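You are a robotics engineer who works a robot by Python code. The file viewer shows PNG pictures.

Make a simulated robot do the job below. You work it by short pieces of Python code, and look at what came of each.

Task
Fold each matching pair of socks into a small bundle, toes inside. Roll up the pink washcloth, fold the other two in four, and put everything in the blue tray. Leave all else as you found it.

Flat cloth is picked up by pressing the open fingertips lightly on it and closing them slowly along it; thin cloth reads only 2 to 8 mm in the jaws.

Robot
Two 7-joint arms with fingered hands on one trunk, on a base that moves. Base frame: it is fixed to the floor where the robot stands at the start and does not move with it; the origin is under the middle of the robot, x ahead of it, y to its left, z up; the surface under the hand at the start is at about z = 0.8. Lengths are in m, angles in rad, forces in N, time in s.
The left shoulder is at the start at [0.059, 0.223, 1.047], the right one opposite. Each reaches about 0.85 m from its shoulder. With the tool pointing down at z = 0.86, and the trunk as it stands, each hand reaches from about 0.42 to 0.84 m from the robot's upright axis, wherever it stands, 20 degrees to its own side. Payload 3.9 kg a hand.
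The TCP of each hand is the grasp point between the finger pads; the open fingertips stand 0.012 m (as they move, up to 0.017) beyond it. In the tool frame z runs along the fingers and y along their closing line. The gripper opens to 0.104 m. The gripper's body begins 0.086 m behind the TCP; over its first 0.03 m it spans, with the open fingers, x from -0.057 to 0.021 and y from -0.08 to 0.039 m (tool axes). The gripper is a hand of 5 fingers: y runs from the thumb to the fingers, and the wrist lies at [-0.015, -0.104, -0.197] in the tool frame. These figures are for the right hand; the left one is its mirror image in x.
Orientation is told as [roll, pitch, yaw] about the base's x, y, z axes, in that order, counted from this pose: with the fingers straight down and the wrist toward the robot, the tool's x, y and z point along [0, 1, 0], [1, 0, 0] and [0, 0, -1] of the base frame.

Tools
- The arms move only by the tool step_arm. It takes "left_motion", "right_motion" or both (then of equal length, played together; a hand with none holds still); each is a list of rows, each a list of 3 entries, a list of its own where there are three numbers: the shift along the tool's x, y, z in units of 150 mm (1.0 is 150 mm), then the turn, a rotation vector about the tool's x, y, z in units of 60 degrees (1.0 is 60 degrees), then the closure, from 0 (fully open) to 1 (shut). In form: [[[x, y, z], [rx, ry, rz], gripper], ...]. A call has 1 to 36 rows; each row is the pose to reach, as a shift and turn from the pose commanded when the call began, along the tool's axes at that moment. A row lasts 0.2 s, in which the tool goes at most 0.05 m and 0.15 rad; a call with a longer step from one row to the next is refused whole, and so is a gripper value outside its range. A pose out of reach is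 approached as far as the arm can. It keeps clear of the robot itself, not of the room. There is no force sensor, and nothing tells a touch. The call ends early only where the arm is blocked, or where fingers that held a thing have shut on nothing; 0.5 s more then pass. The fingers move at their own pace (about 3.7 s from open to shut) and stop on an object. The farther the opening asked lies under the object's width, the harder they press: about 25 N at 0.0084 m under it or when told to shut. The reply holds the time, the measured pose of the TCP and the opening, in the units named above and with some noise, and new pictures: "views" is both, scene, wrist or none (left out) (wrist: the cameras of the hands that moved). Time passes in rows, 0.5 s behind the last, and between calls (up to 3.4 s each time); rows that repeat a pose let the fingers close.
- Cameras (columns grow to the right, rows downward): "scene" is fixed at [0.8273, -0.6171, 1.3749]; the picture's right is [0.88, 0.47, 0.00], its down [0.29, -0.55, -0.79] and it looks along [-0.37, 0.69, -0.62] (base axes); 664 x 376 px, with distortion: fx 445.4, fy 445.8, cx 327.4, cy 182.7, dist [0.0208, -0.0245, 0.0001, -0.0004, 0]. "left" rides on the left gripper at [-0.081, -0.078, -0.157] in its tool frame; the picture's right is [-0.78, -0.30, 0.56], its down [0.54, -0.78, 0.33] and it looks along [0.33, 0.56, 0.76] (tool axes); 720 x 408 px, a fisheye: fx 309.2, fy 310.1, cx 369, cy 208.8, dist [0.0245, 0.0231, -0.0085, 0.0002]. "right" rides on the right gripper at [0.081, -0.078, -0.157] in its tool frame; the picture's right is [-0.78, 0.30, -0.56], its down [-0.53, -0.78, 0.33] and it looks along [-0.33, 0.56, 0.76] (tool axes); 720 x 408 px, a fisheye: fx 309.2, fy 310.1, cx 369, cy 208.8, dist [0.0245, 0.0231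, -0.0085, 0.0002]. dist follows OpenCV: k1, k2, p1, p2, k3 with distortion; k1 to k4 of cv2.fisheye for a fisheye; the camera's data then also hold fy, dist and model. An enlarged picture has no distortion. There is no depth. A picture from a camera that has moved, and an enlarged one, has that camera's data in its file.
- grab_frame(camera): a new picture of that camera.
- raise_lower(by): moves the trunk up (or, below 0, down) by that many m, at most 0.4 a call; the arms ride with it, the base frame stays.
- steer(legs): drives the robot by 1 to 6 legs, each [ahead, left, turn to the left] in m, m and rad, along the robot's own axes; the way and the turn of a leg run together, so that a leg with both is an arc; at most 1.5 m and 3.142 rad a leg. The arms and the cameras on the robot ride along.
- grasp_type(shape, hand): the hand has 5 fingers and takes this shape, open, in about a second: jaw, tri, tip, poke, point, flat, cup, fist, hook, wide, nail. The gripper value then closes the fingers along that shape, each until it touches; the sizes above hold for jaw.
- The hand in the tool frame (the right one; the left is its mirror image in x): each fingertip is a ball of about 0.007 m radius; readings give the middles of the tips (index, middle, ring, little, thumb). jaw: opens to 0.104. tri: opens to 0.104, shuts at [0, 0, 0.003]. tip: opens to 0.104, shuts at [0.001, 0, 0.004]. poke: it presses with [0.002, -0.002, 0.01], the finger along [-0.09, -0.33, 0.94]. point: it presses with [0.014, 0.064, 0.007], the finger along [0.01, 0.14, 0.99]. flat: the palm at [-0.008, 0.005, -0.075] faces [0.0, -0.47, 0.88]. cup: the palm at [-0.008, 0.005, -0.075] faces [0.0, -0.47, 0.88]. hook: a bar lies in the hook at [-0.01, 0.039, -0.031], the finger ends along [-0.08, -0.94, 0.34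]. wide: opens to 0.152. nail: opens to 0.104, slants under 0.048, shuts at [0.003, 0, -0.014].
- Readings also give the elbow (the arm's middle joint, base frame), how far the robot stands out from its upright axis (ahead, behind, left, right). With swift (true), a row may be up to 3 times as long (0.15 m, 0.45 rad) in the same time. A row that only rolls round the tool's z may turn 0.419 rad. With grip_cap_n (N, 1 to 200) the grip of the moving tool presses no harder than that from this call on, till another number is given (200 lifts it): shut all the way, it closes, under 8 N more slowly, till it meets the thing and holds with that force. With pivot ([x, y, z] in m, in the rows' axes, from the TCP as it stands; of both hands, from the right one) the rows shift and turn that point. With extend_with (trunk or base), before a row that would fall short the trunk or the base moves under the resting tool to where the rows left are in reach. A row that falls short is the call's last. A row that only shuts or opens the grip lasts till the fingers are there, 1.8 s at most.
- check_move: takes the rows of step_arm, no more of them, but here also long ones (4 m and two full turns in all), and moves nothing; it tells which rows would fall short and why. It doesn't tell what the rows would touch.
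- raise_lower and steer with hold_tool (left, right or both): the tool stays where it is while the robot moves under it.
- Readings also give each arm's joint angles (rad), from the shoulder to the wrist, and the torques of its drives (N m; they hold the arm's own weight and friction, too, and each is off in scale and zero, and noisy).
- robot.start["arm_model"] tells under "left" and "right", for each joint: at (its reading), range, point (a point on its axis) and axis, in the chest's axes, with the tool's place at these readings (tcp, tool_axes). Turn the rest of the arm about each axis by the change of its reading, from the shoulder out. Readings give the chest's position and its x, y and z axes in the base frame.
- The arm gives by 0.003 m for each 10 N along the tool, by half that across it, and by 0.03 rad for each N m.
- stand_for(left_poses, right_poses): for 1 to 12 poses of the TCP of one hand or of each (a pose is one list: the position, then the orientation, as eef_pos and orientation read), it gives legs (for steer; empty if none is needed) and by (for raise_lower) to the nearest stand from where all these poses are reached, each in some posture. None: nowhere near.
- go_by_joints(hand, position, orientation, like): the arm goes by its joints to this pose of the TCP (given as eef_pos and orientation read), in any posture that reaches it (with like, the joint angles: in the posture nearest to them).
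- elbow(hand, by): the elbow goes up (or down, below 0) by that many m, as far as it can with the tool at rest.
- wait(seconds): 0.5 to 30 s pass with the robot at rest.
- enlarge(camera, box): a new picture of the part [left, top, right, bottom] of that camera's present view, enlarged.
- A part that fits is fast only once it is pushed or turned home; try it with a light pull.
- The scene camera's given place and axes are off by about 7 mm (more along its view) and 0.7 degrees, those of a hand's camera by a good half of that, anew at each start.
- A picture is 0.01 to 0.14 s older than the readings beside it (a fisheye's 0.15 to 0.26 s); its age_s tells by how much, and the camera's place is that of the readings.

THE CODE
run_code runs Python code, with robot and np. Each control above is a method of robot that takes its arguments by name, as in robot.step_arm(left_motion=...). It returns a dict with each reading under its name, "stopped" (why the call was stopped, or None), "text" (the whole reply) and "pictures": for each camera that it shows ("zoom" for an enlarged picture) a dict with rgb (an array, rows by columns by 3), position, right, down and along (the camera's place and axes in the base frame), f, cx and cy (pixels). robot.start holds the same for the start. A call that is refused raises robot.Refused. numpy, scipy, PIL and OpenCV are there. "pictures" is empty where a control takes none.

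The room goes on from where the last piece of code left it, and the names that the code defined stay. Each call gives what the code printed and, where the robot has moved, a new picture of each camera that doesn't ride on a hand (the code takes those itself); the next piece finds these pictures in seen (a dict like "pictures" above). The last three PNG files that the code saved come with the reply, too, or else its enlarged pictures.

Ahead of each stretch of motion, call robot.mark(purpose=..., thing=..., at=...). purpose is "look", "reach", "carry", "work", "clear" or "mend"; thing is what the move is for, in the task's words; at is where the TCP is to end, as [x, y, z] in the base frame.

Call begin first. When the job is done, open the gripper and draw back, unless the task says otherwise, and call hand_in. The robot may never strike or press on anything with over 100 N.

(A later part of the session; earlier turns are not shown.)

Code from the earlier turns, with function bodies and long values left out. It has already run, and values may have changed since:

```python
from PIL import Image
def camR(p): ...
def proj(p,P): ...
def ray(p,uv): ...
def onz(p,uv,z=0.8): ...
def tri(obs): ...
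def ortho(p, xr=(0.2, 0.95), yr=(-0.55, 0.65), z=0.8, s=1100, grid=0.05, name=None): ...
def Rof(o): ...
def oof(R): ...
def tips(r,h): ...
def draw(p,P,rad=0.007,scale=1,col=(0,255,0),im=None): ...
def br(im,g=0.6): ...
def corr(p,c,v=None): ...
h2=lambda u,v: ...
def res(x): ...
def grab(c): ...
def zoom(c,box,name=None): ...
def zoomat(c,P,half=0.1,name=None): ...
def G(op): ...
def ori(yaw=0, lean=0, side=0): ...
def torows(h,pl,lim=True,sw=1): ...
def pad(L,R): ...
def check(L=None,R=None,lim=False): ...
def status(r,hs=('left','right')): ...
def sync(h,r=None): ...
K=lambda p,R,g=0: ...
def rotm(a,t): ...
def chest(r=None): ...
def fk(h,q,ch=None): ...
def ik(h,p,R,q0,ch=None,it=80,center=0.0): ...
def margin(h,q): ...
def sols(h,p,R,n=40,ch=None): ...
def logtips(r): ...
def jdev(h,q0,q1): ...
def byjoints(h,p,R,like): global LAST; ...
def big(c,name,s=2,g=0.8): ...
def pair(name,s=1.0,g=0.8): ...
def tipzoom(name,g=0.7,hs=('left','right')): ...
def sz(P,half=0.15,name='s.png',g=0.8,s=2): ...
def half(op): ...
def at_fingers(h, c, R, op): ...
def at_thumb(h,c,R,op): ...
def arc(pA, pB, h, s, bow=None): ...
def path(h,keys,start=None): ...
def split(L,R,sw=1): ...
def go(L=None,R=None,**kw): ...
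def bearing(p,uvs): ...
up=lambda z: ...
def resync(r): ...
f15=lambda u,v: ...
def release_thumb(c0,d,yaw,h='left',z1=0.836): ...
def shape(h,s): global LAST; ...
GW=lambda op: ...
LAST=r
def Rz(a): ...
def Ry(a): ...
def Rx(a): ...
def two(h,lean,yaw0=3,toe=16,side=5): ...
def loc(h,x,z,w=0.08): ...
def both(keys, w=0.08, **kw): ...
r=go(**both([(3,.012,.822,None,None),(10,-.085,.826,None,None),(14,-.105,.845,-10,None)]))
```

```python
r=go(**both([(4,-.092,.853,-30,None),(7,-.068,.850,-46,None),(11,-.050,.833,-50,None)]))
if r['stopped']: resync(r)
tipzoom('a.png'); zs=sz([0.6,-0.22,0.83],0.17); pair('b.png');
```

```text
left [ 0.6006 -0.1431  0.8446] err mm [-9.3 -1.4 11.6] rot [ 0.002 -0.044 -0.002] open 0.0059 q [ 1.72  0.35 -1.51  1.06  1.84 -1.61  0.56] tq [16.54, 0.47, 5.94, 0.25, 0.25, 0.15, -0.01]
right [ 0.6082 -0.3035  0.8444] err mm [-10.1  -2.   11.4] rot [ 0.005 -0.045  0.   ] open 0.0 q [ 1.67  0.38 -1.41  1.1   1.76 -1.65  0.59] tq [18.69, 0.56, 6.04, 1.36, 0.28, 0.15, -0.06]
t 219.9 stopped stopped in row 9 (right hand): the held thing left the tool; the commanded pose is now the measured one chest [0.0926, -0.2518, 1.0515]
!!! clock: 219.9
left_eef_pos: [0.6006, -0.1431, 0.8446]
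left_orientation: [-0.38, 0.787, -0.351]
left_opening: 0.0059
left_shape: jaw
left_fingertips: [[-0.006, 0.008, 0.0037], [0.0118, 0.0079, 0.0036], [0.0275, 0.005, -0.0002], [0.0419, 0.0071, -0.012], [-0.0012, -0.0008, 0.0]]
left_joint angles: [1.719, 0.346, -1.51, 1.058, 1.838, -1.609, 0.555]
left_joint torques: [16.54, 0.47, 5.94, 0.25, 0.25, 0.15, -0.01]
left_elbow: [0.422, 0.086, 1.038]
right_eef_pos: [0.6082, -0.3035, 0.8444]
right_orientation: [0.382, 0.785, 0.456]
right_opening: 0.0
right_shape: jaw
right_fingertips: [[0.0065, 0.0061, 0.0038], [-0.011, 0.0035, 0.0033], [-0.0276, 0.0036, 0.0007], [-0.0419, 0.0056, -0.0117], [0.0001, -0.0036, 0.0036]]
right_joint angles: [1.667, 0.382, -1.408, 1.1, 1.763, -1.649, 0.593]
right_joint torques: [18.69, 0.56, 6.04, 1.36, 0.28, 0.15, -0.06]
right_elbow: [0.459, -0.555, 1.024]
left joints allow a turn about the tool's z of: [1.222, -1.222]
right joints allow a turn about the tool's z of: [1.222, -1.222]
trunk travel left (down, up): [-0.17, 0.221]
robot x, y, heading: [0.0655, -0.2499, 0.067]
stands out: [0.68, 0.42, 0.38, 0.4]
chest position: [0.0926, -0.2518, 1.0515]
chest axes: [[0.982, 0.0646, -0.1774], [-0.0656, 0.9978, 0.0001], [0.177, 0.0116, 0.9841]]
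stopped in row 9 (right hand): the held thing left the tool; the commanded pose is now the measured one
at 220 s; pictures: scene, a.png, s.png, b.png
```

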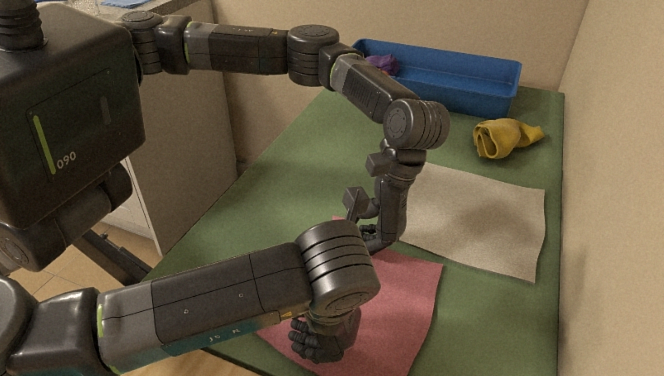

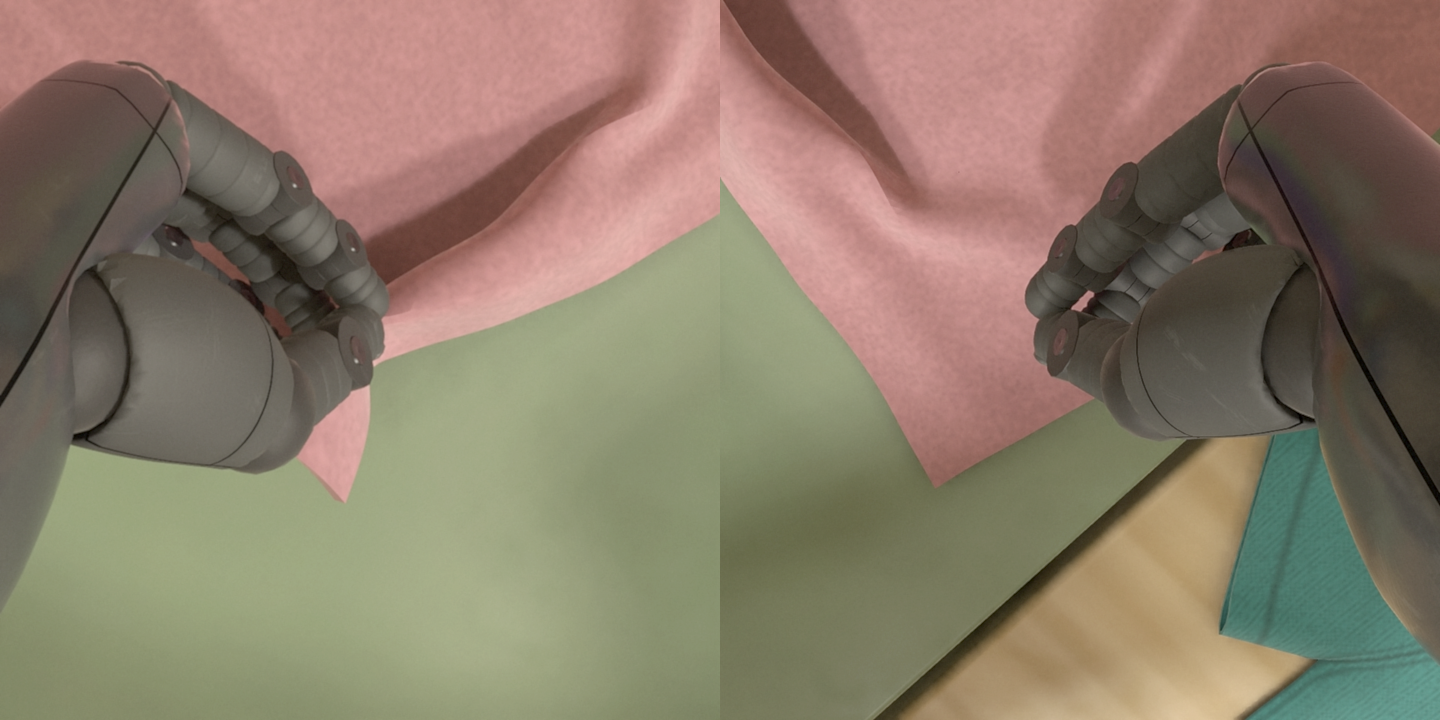

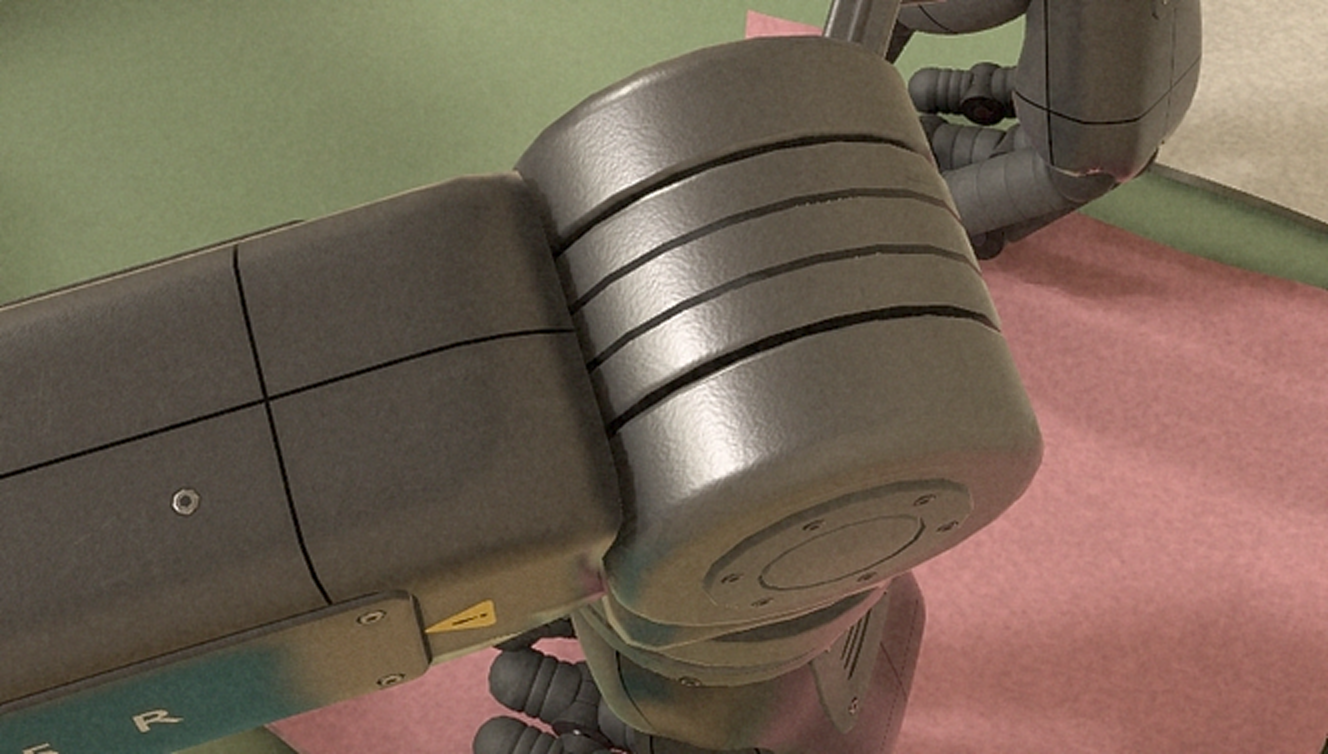

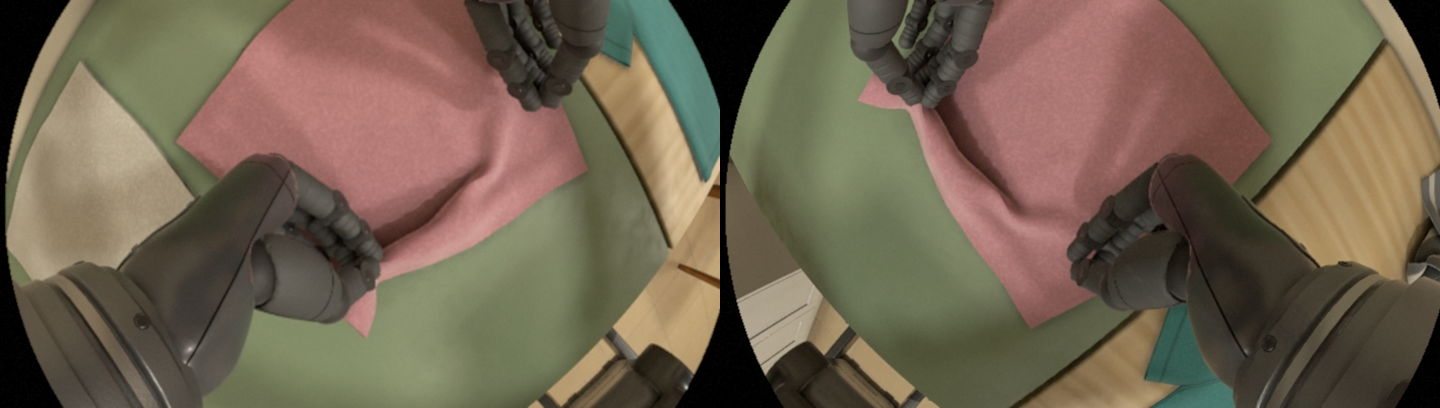

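```python
robot.mark(purpose='mend',thing='pink washcloth',at=list(loc('left',-.11,.85)))
r=go(L=path('left',[(5,loc('left',-.095,.84),two('left',-18),None),(9,loc('left',-.112,.818),two('left',2),None),(10,None,None,G(0.004)),(16,loc('left',-.122,.818),None,G(0.03)),(19,loc('left',-.112,.845),None,G(0.04))]),
     R=path('right',[(9,loc('right',-.10,.85),two('right',2),G(0.03)),(14,loc('right',-.105,.845),None,G(0.04))]))
if r['stopped']: resync(r)
def maps(xr,yr,z=0.805,s=1800,name='b.png',cams=('left','right'),grid=0.02,g=0.8):
    ims=[ortho(grab(c) if c!='scene' else zoomat('scene',[np.mean(xr),np.mean(yr),z],0.85*max(xr[1]-xr[0],yr[1]-yr[0])),xr=xr,yr=yr,z=z,s=s,grid=grid) for c in cams]
    Image.fromarray(br(np.hstack(ims),g)).save(name)
maps((0.48,0.86),(-0.40,-0.04),s=1950); pair('a.png');
```

```text
left [ 0.5474 -0.1443  0.8441] err mm [-0.6  0.7 -0.9] rot [ 0.    -0.002  0.   ] open 0.0387 q [ 1.73  0.75 -1.59  2.15  0.94 -1.21  1.24] tq [11.64, 1.32, 6.58, 0.29, -0.73, 0.4, 0.04]
right [ 0.5626 -0.3042  0.8452] err mm [-0.7  0.2  0.2] rot [0.001 0.003 0.001] open 0.0399 q [ 1.64  0.76 -1.48  2.14  0.93 -1.27  1.2 ] tq [13.98, 0.58, 7.16, 0.67, -0.63, 0.38, -0.03]
t 225.3 stopped None chest [0.0908, -0.2518, 1.052]
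at 225 s; pictures: scene, b.png, a.png
```

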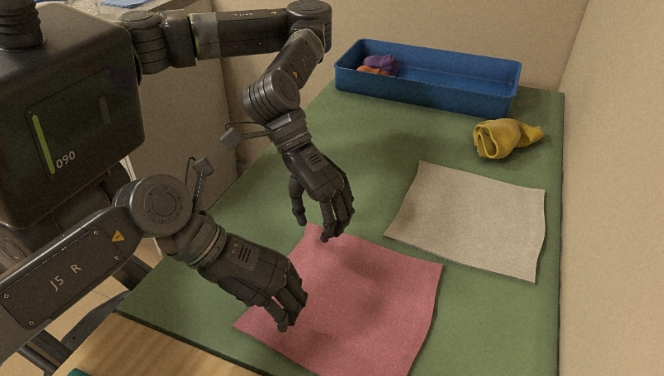

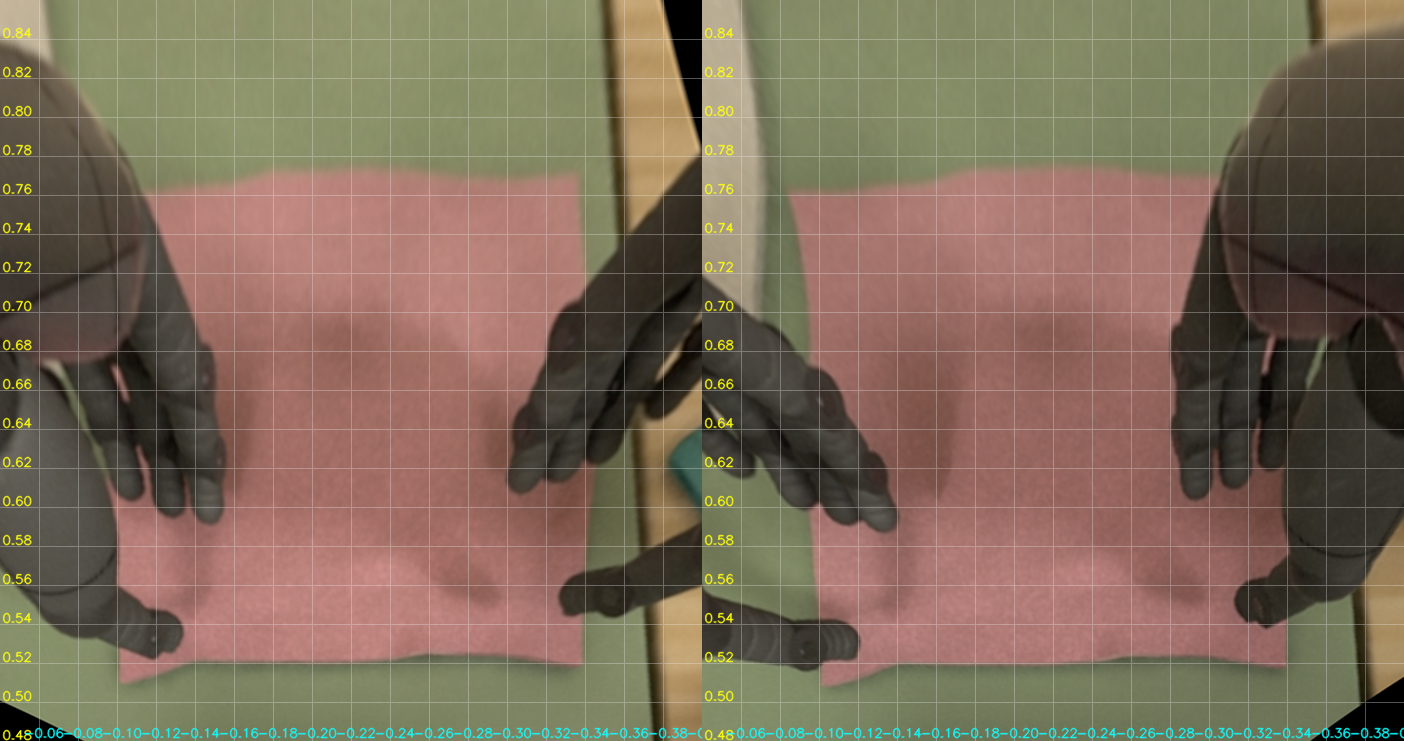

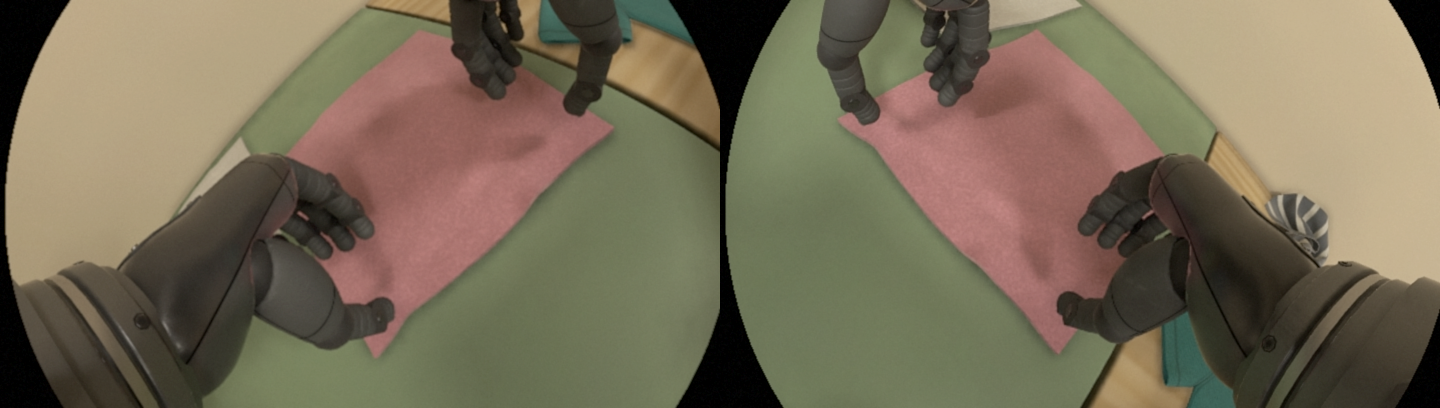

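```python
O=np.array([.521,-.2195,0]); ex=Rz(1)@np.array([1.,0,0]); ey=Rz(1)@np.array([0,1.,0])
TW=dict(yaw0=1,toe=10,side=4)
robot.mark(purpose='reach',thing='pink washcloth',at=list(loc('right',.031,.8135,.085)))
r=go(**both([(3,.031,.83,1,None),(6,.031,.8133,None,None),(7,None,None,None,None)],w=0.084,**TW),grip_cap_n=8)
r=go(**both([(11,.028,.8130,None,0.99),(13,None,None,None,1.0)],w=0.088,**TW))
print(r['left_fingertips'],r['right_fingertips'])
tipzoom('a.png'); zs=sz([0.58,-0.2,0.83],0.17);
```

```text
left [ 0.5495 -0.1348  0.8146] err mm [-1.   0.2  1.3] rot [-0.    -0.006 -0.002] open 0.0396 q [ 1.69  0.75 -1.63  2.13  0.86 -1.22  1.32] tq [10.53, 0.54, 5.18, 0.14, -0.18, 0.21, 0.0]
right [ 0.5533 -0.303   0.8145] err mm [-0.2 -0.1  1.2] rot [-0.001  0.     0.005] open 0.0408 q [ 1.6   0.71 -1.53  2.16  0.81 -1.37  1.4 ] tq [12.85, 0.26, 5.96, 0.88, -0.4, 0.19, -0.05]
t 227.2 stopped None chest [0.0902, -0.2518, 1.0519]
left [ 0.5463 -0.1312  0.8139] err mm [-1.2 -0.2  0.9] rot [-0.002 -0.006 -0.003] open 0.0123 q [ 1.68  0.76 -1.63  2.15  0.85 -1.22  1.32] tq [10.36, 1.79, 5.28, -0.18, -0.34, -0.27, -0.07]
right [ 0.5501 -0.3065  0.8142] err mm [-0.4  0.5  1.2] rot [-0.001  0.     0.005] open 0.0107 q [ 1.6   0.72 -1.53  2.17  0.81 -1.37  1.4 ] tq [12.41, 1.29, 5.37, 0.68, -0.28, -0.45, -0.14]
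t 231.0 stopped None chest [0.0905, -0.2517, 1.0518]
[[-0.0058, 0.0106, 0.0025], [0.0107, 0.013, 0.0039], [0.0272, 0.0076, 0.0011], [0.0424, 0.0097, -0.0118], [-0.0024, -0.0064, 0.0012]] [[0.0062, 0.0112, 0.0043], [-0.0107, 0.0128, 0.0031], [-0.0275, 0.008, 0.001], [-0.0421, 0.0092, -0.012], [0.002, -0.0072, 0.0009]]
at 231 s; pictures: scene, a.png, s.png
```

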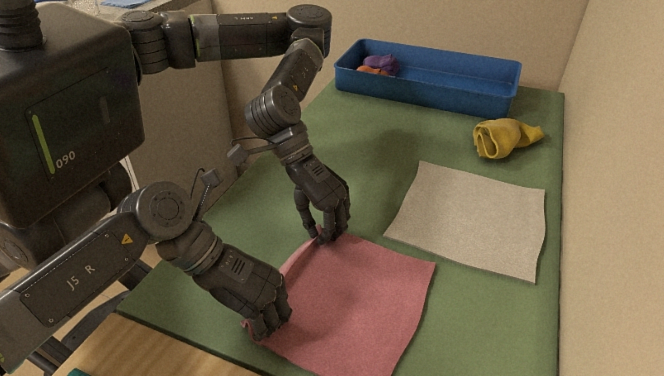

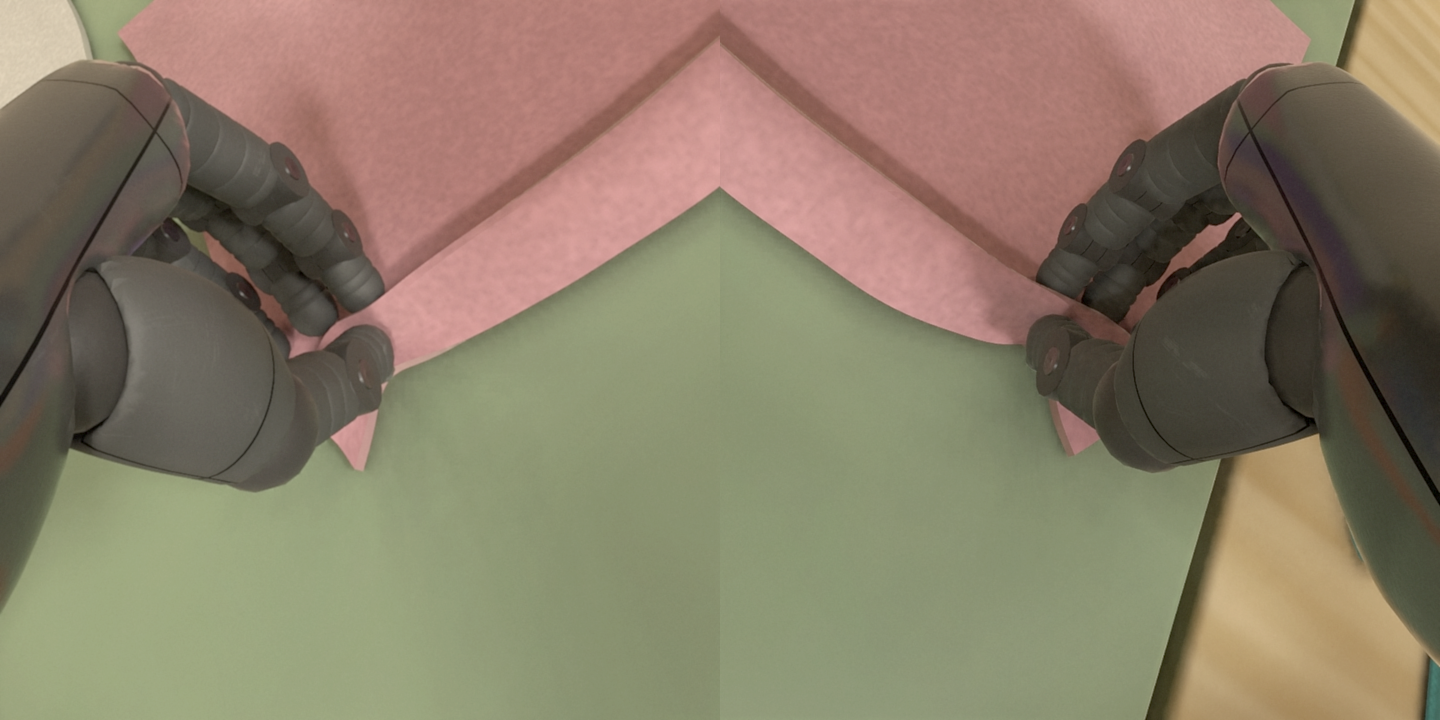

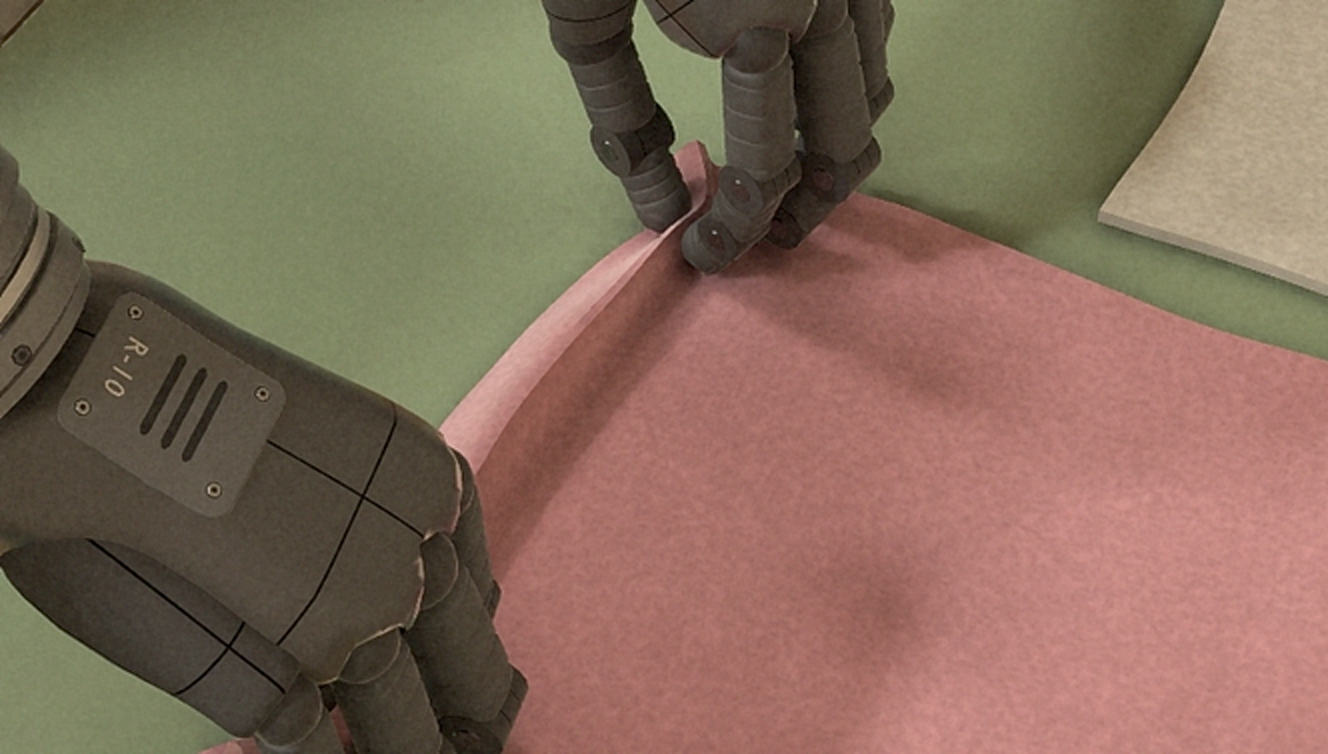

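```python
W=0.088
mv=both([(4,.035,.865,5,None),(9,.04,.97,12,None),(13,.02,1.035,15,None)],w=W,**TW)
mv2=[(.06,.99,10),(.14,.93,5),(.22,.86,0),(.27,.825,0),(.255,.835,25),(.235,.83,48)]
check(L=mv['L']+[K(loc('left',x,z,W),two('left',l,**TW)) for x,z,l in mv2],R=mv['R']+[K(loc('right',x,z,W),two('right',l,**TW)) for x,z,l in mv2])
robot.mark(purpose='work',thing='pink washcloth',at=list(loc('right',.02,1.035,W)))
r=go(**mv)
if r['stopped']: resync(r)
pair('a.png'); zs=sz([0.55,-0.2,0.92],0.25);
```

```text
every row is in reach
left fingertips at the last pose, as now bent (base frame): [[0.762, -0.135, 0.836], [0.766, -0.118, 0.839], [0.764, -0.101, 0.838], [0.758, -0.086, 0.849], [0.749, -0.128, 0.824]]
right fingertips at the last pose, as now bent (base frame): [[0.766, -0.295, 0.835], [0.77, -0.31, 0.839], [0.768, -0.329, 0.838], [0.763, -0.344, 0.849], [0.753, -0.303, 0.824]]
left [ 0.5382 -0.1304  1.0341] err mm [-1.3  0.8 -0.9] rot [0.001 0.003 0.001] open 0.0101 q [ 2.1   0.77 -1.38  2.2   1.19 -1.44  1.24] tq [9.86, 0.26, 6.05, -2.69, -0.82, 0.26, -0.02]
right [ 0.5423 -0.3073  1.0349] err mm [-0.2 -0.2 -0.1] rot [-0.005  0.004 -0.003] open 0.0036 q [ 2.    0.68 -1.26  2.21  1.13 -1.64  1.34] tq [13.25, -0.52, 6.27, -2.19, -0.85, 0.07, -0.07]
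t 234.2 stopped None chest [0.0907, -0.2517, 1.0517]
at 235 s; pictures: scene, a.png, s.png
```

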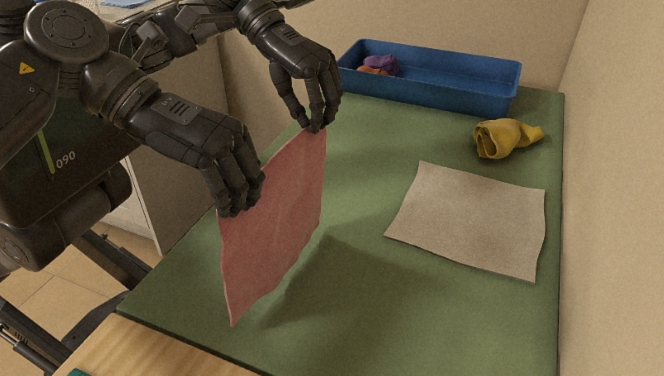

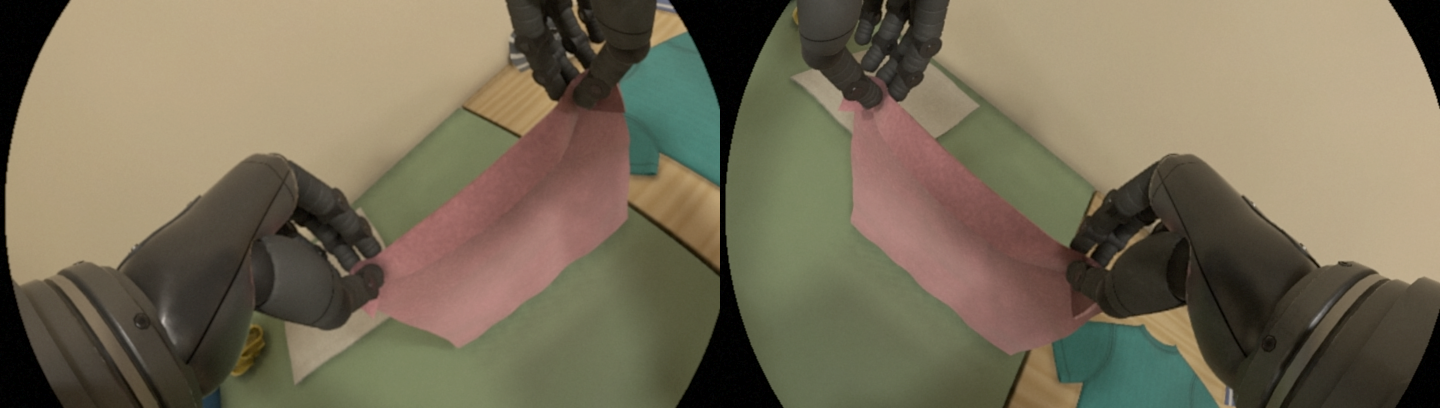

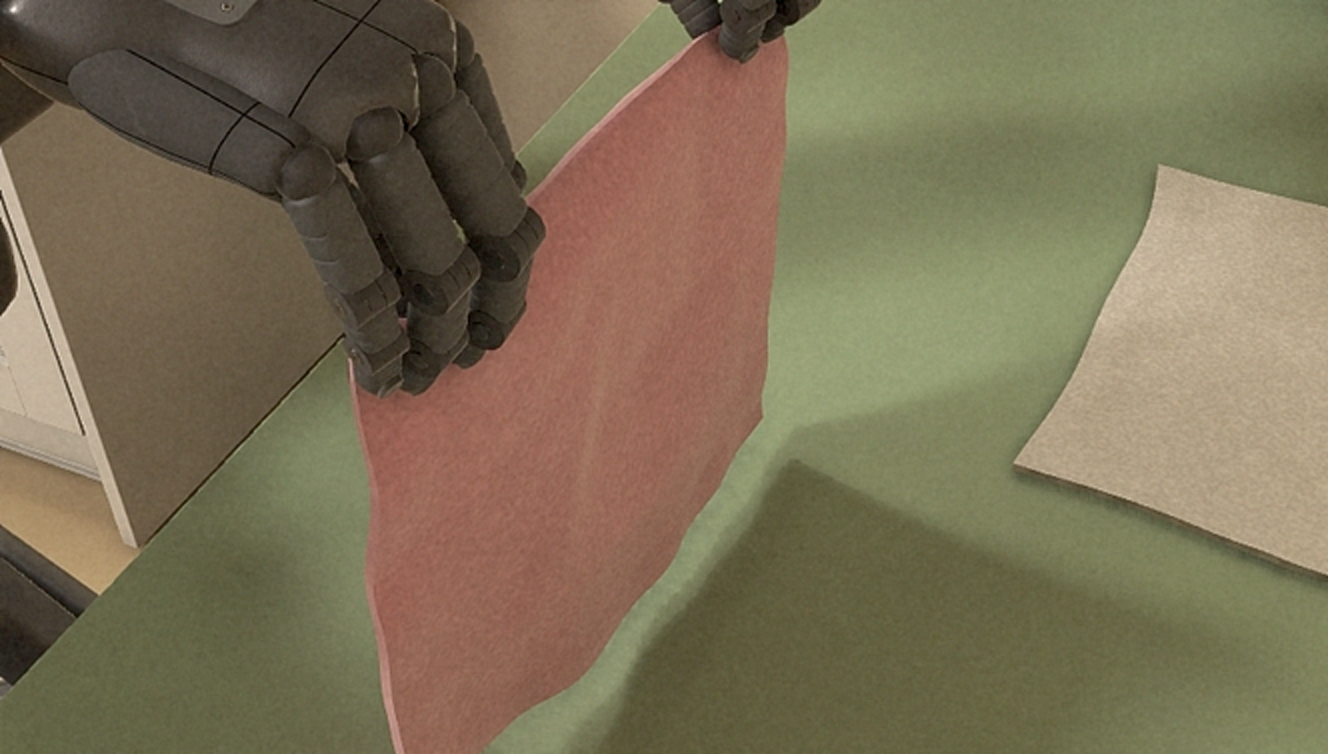

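```python
r=go(**both([(3,.045,1.005,12,None),(6,.11,.955,8,None),(10,.20,.885,3,None),(14,.265,.835,0,None),(16,.272,.826,0,None)],w=W-0.001,**TW))
if r['stopped']: resync(r)
pair('b.png'); tipzoom('a.png'); zs=sz([0.72,-0.2,0.83],0.2);
```

```text
left [ 0.7907 -0.1269  0.8256] err mm [-0.7  0.9 -0.4] rot [-0.002 -0.003  0.   ] open 0.0101 q [ 1.68  0.3  -1.51  0.96  1.24 -0.96  0.55] tq [18.37, 1.57, 5.91, 0.11, -0.31, 0.6, 0.08]
right [ 0.7941 -0.302   0.8257] err mm [-0.4 -0.3 -0.3] rot [-0.002 -0.     0.002] open 0.0022 q [ 1.64  0.35 -1.43  1.06  1.1  -1.04  0.68] tq [19.92, 0.73, 6.31, 1.17, -0.4, 0.57, -0.04]
t 241.2 stopped None chest [0.0929, -0.2518, 1.0511]
at 241 s; pictures: scene, b.png, a.png, s.png
```

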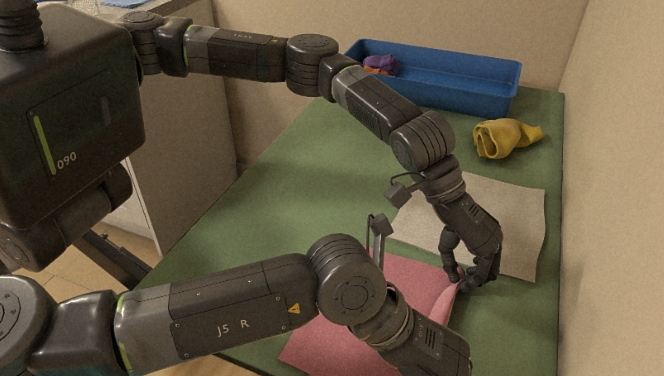

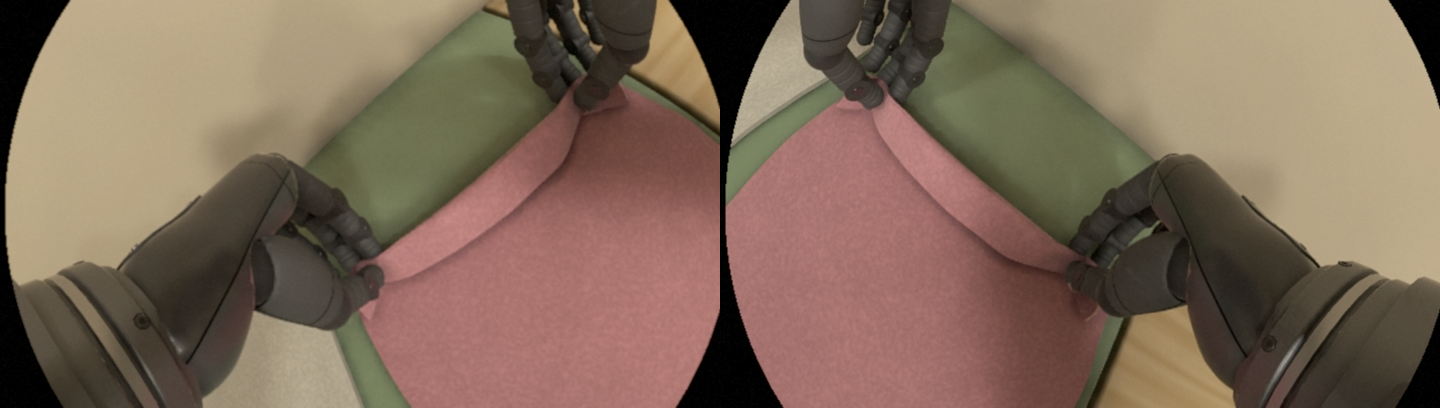

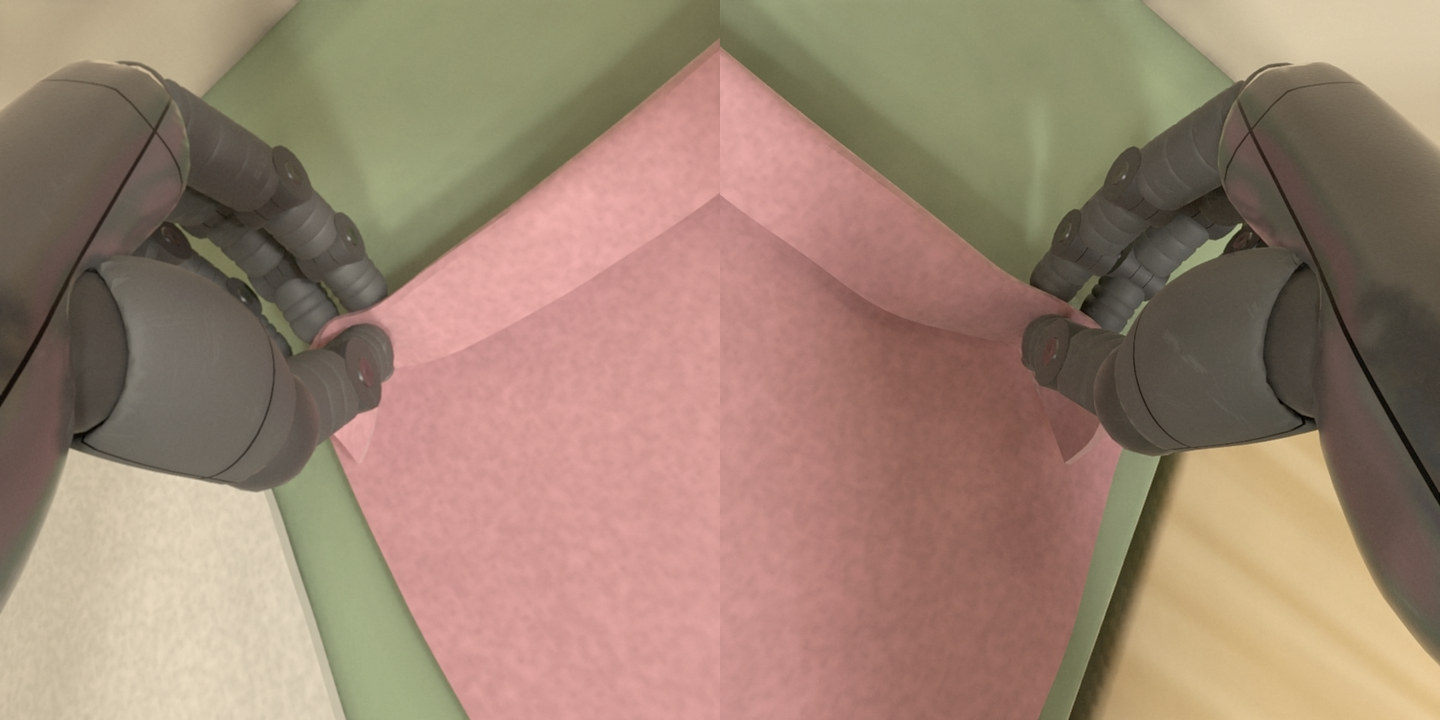

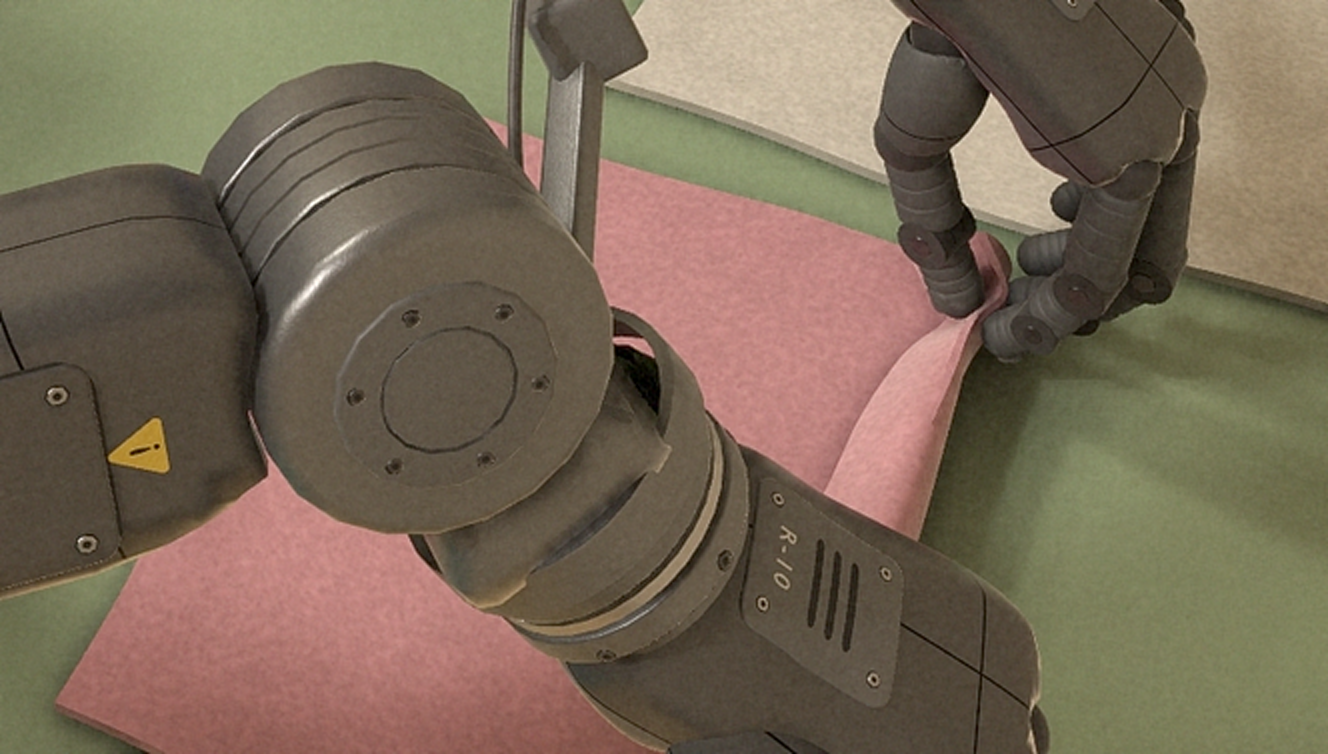

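```python
r=go(**both([(2,.270,.818,6,None),(6,.255,.822,30,None),(10,.236,.827,48,None)],w=W-0.001,**TW))
if r['stopped']: resync(r)
pair('b.png'); tipzoom('a.png'); zs=sz([0.75,-0.2,0.83],0.14);
```

```text
left [ 0.7548 -0.1279  0.827 ] err mm [-0.6  0.5  0. ] rot [-0.001  0.002  0.002] open 0.0105 q [ 1.3   0.59 -1.45  1.64 -0.33 -0.84  1.54] tq [13.51, 1.6, 7.0, 2.48, -0.93, -0.21, 0.01]
right [ 0.7574 -0.302   0.8266] err mm [-1.1  0.4 -0.4] rot [ 0.002  0.003 -0.001] open 0.0022 q [ 1.3   0.59 -1.47  1.69 -0.33 -0.98  1.54] tq [16.24, 0.9, 7.29, 2.63, -0.93, -0.11, -0.04]
t 244.5 stopped None chest [0.0918, -0.2517, 1.0513]
at 245 s; pictures: scene, b.png, a.png, s.png
```

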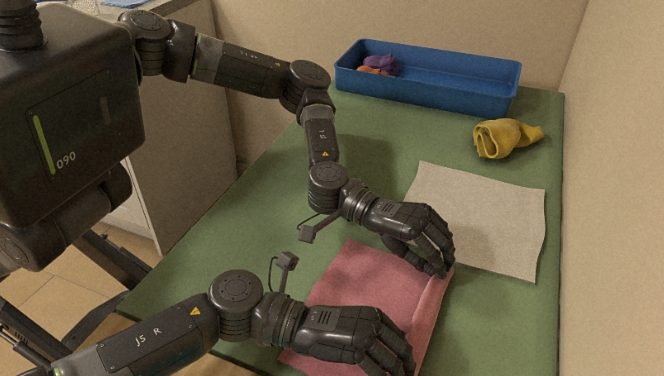

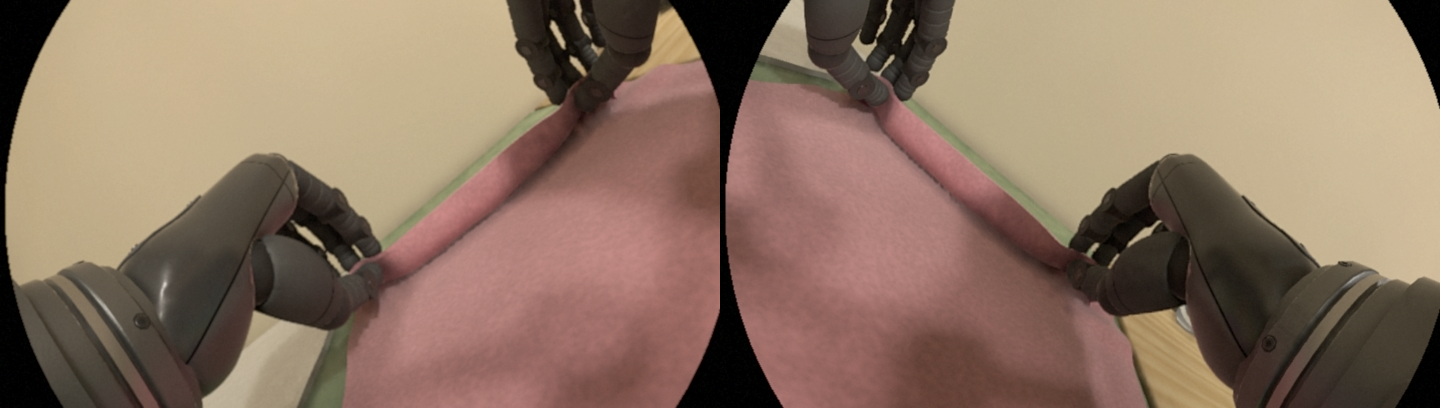

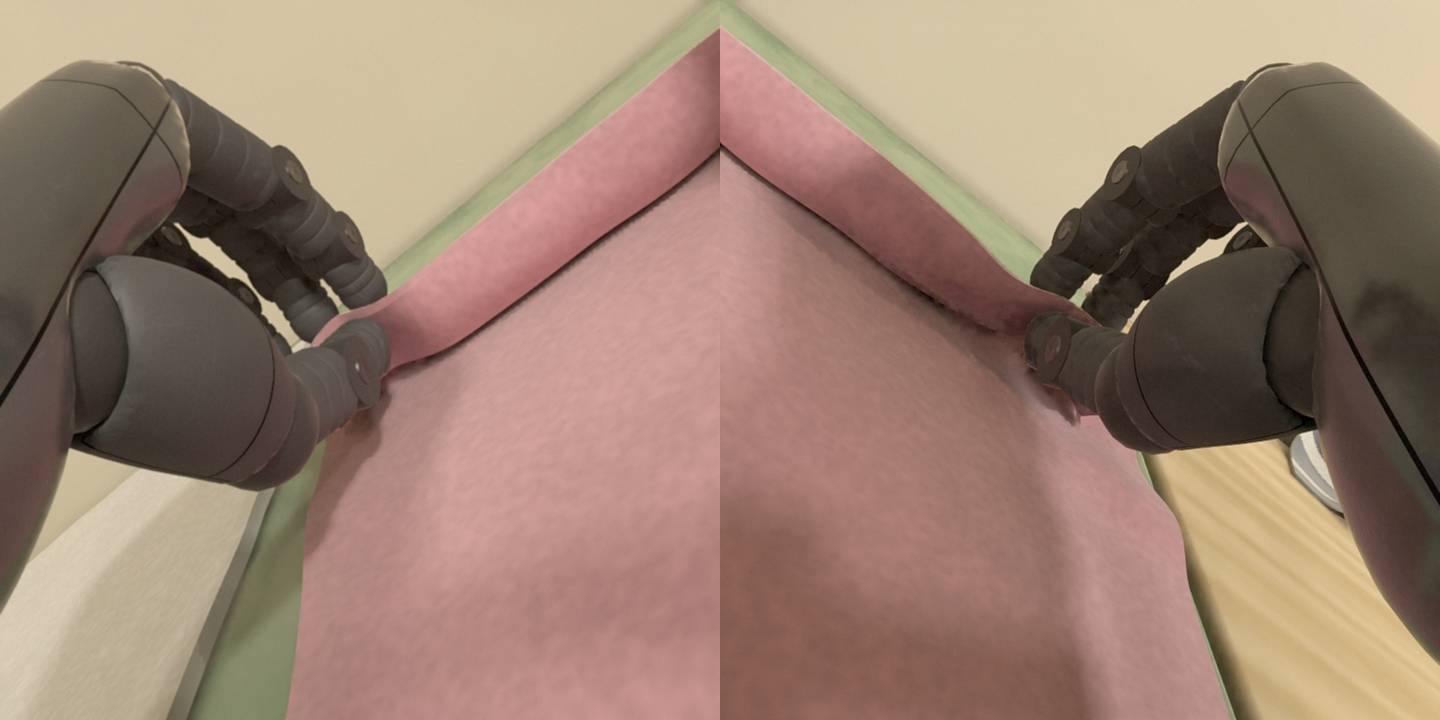

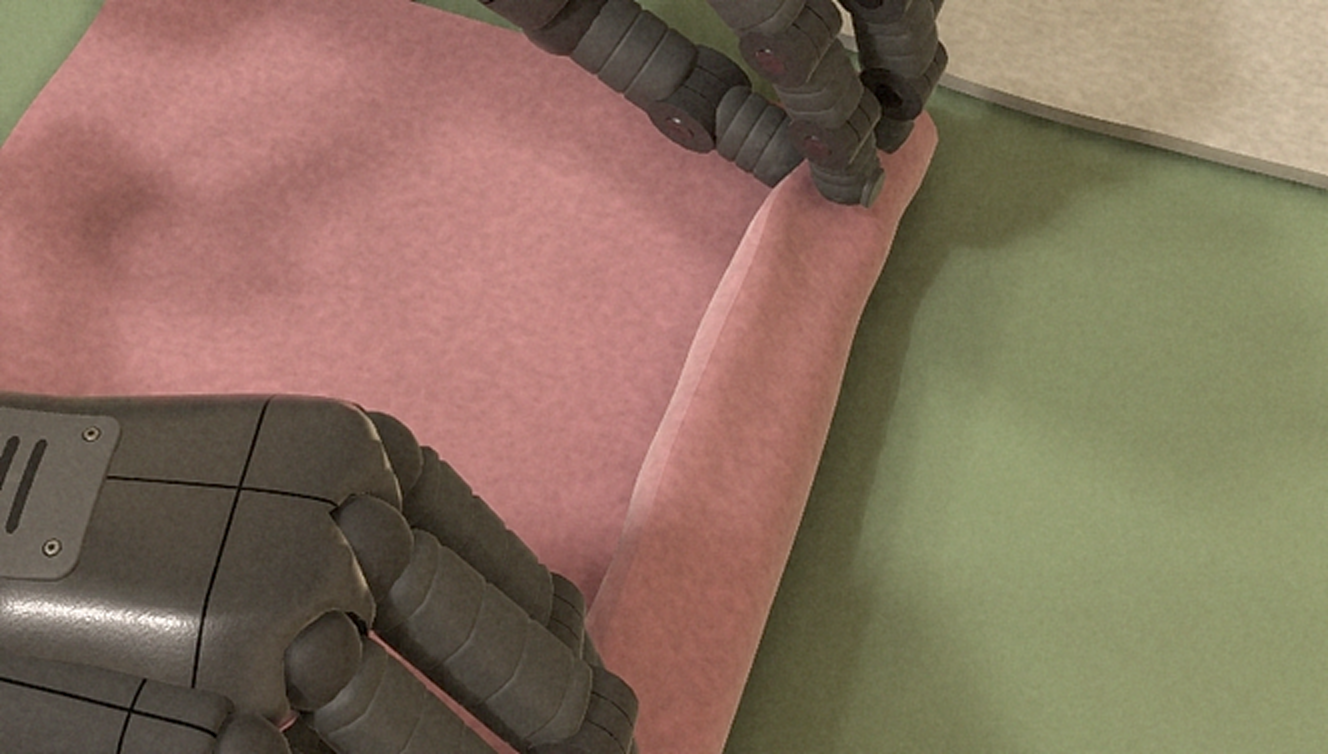

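```python
def fing(keys,w,hs=('left','right'),**kw):
    # keys: (row, x, z of the fingertips' middle, lean, opening)
    out={}
    for h in hs:
        ks=[]
        for t,x,z,l,op in keys:
            R=two(h,l,**kw); ks.append((t,at_fingers(h,loc(h,x,z,w),R,op),R,G(op)))
        out['L' if h=='left' else 'R']=path(h,ks)
    return out
print((tips(LAST,'left')-O).round(4))
r=go(**fing([(2,.243,.830,42,0.008),(6,.237,.827,24,0.02),(10,.230,.825,14,0.032),(11,.229,.825,14,0.032)],W+0.001,**TW))
if r['stopped']: resync(r)
print((tips(LAST,'left')-O).round(4))
pair('b.png'); tipzoom('a.png'); zs=sz([0.74,-0.2,0.83],0.14);
```

```text
[[0.2434 0.0833 0.8316]
 [0.2447 0.1001 0.8332]
 [0.2438 0.1183 0.8334]
 [0.2366 0.1323 0.8443]
 [0.2291 0.0904 0.8227]]
left [ 0.7239 -0.1246  0.8234] err mm [-0.9  0.5 -0. ] rot [-0.001  0.002  0.001] open 0.0321 q [ 1.65  0.58 -1.6   1.59  0.75 -0.92  1.08] tq [14.62, 1.62, 7.41, 0.68, -0.68, 0.36, 0.03]
right [ 0.7276 -0.3062  0.8233] err mm [-0.4  0.5 -0.1] rot [-0.001 -0.003  0.001] open 0.0315 q [ 1.55  0.59 -1.47  1.65  0.65 -1.07  1.13] tq [16.6, 1.01, 7.57, 1.48, -0.75, 0.46, -0.01]
t 247.1 stopped None chest [0.0923, -0.2517, 1.0507]
[[0.2249 0.0847 0.8249]
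 [0.228  0.1016 0.8246]
 [0.2309 0.1187 0.8279]
 [0.2325 0.1332 0.8399]
 [0.1809 0.0982 0.8148]]
at 247 s; pictures: scene, b.png, a.png, s.png
```

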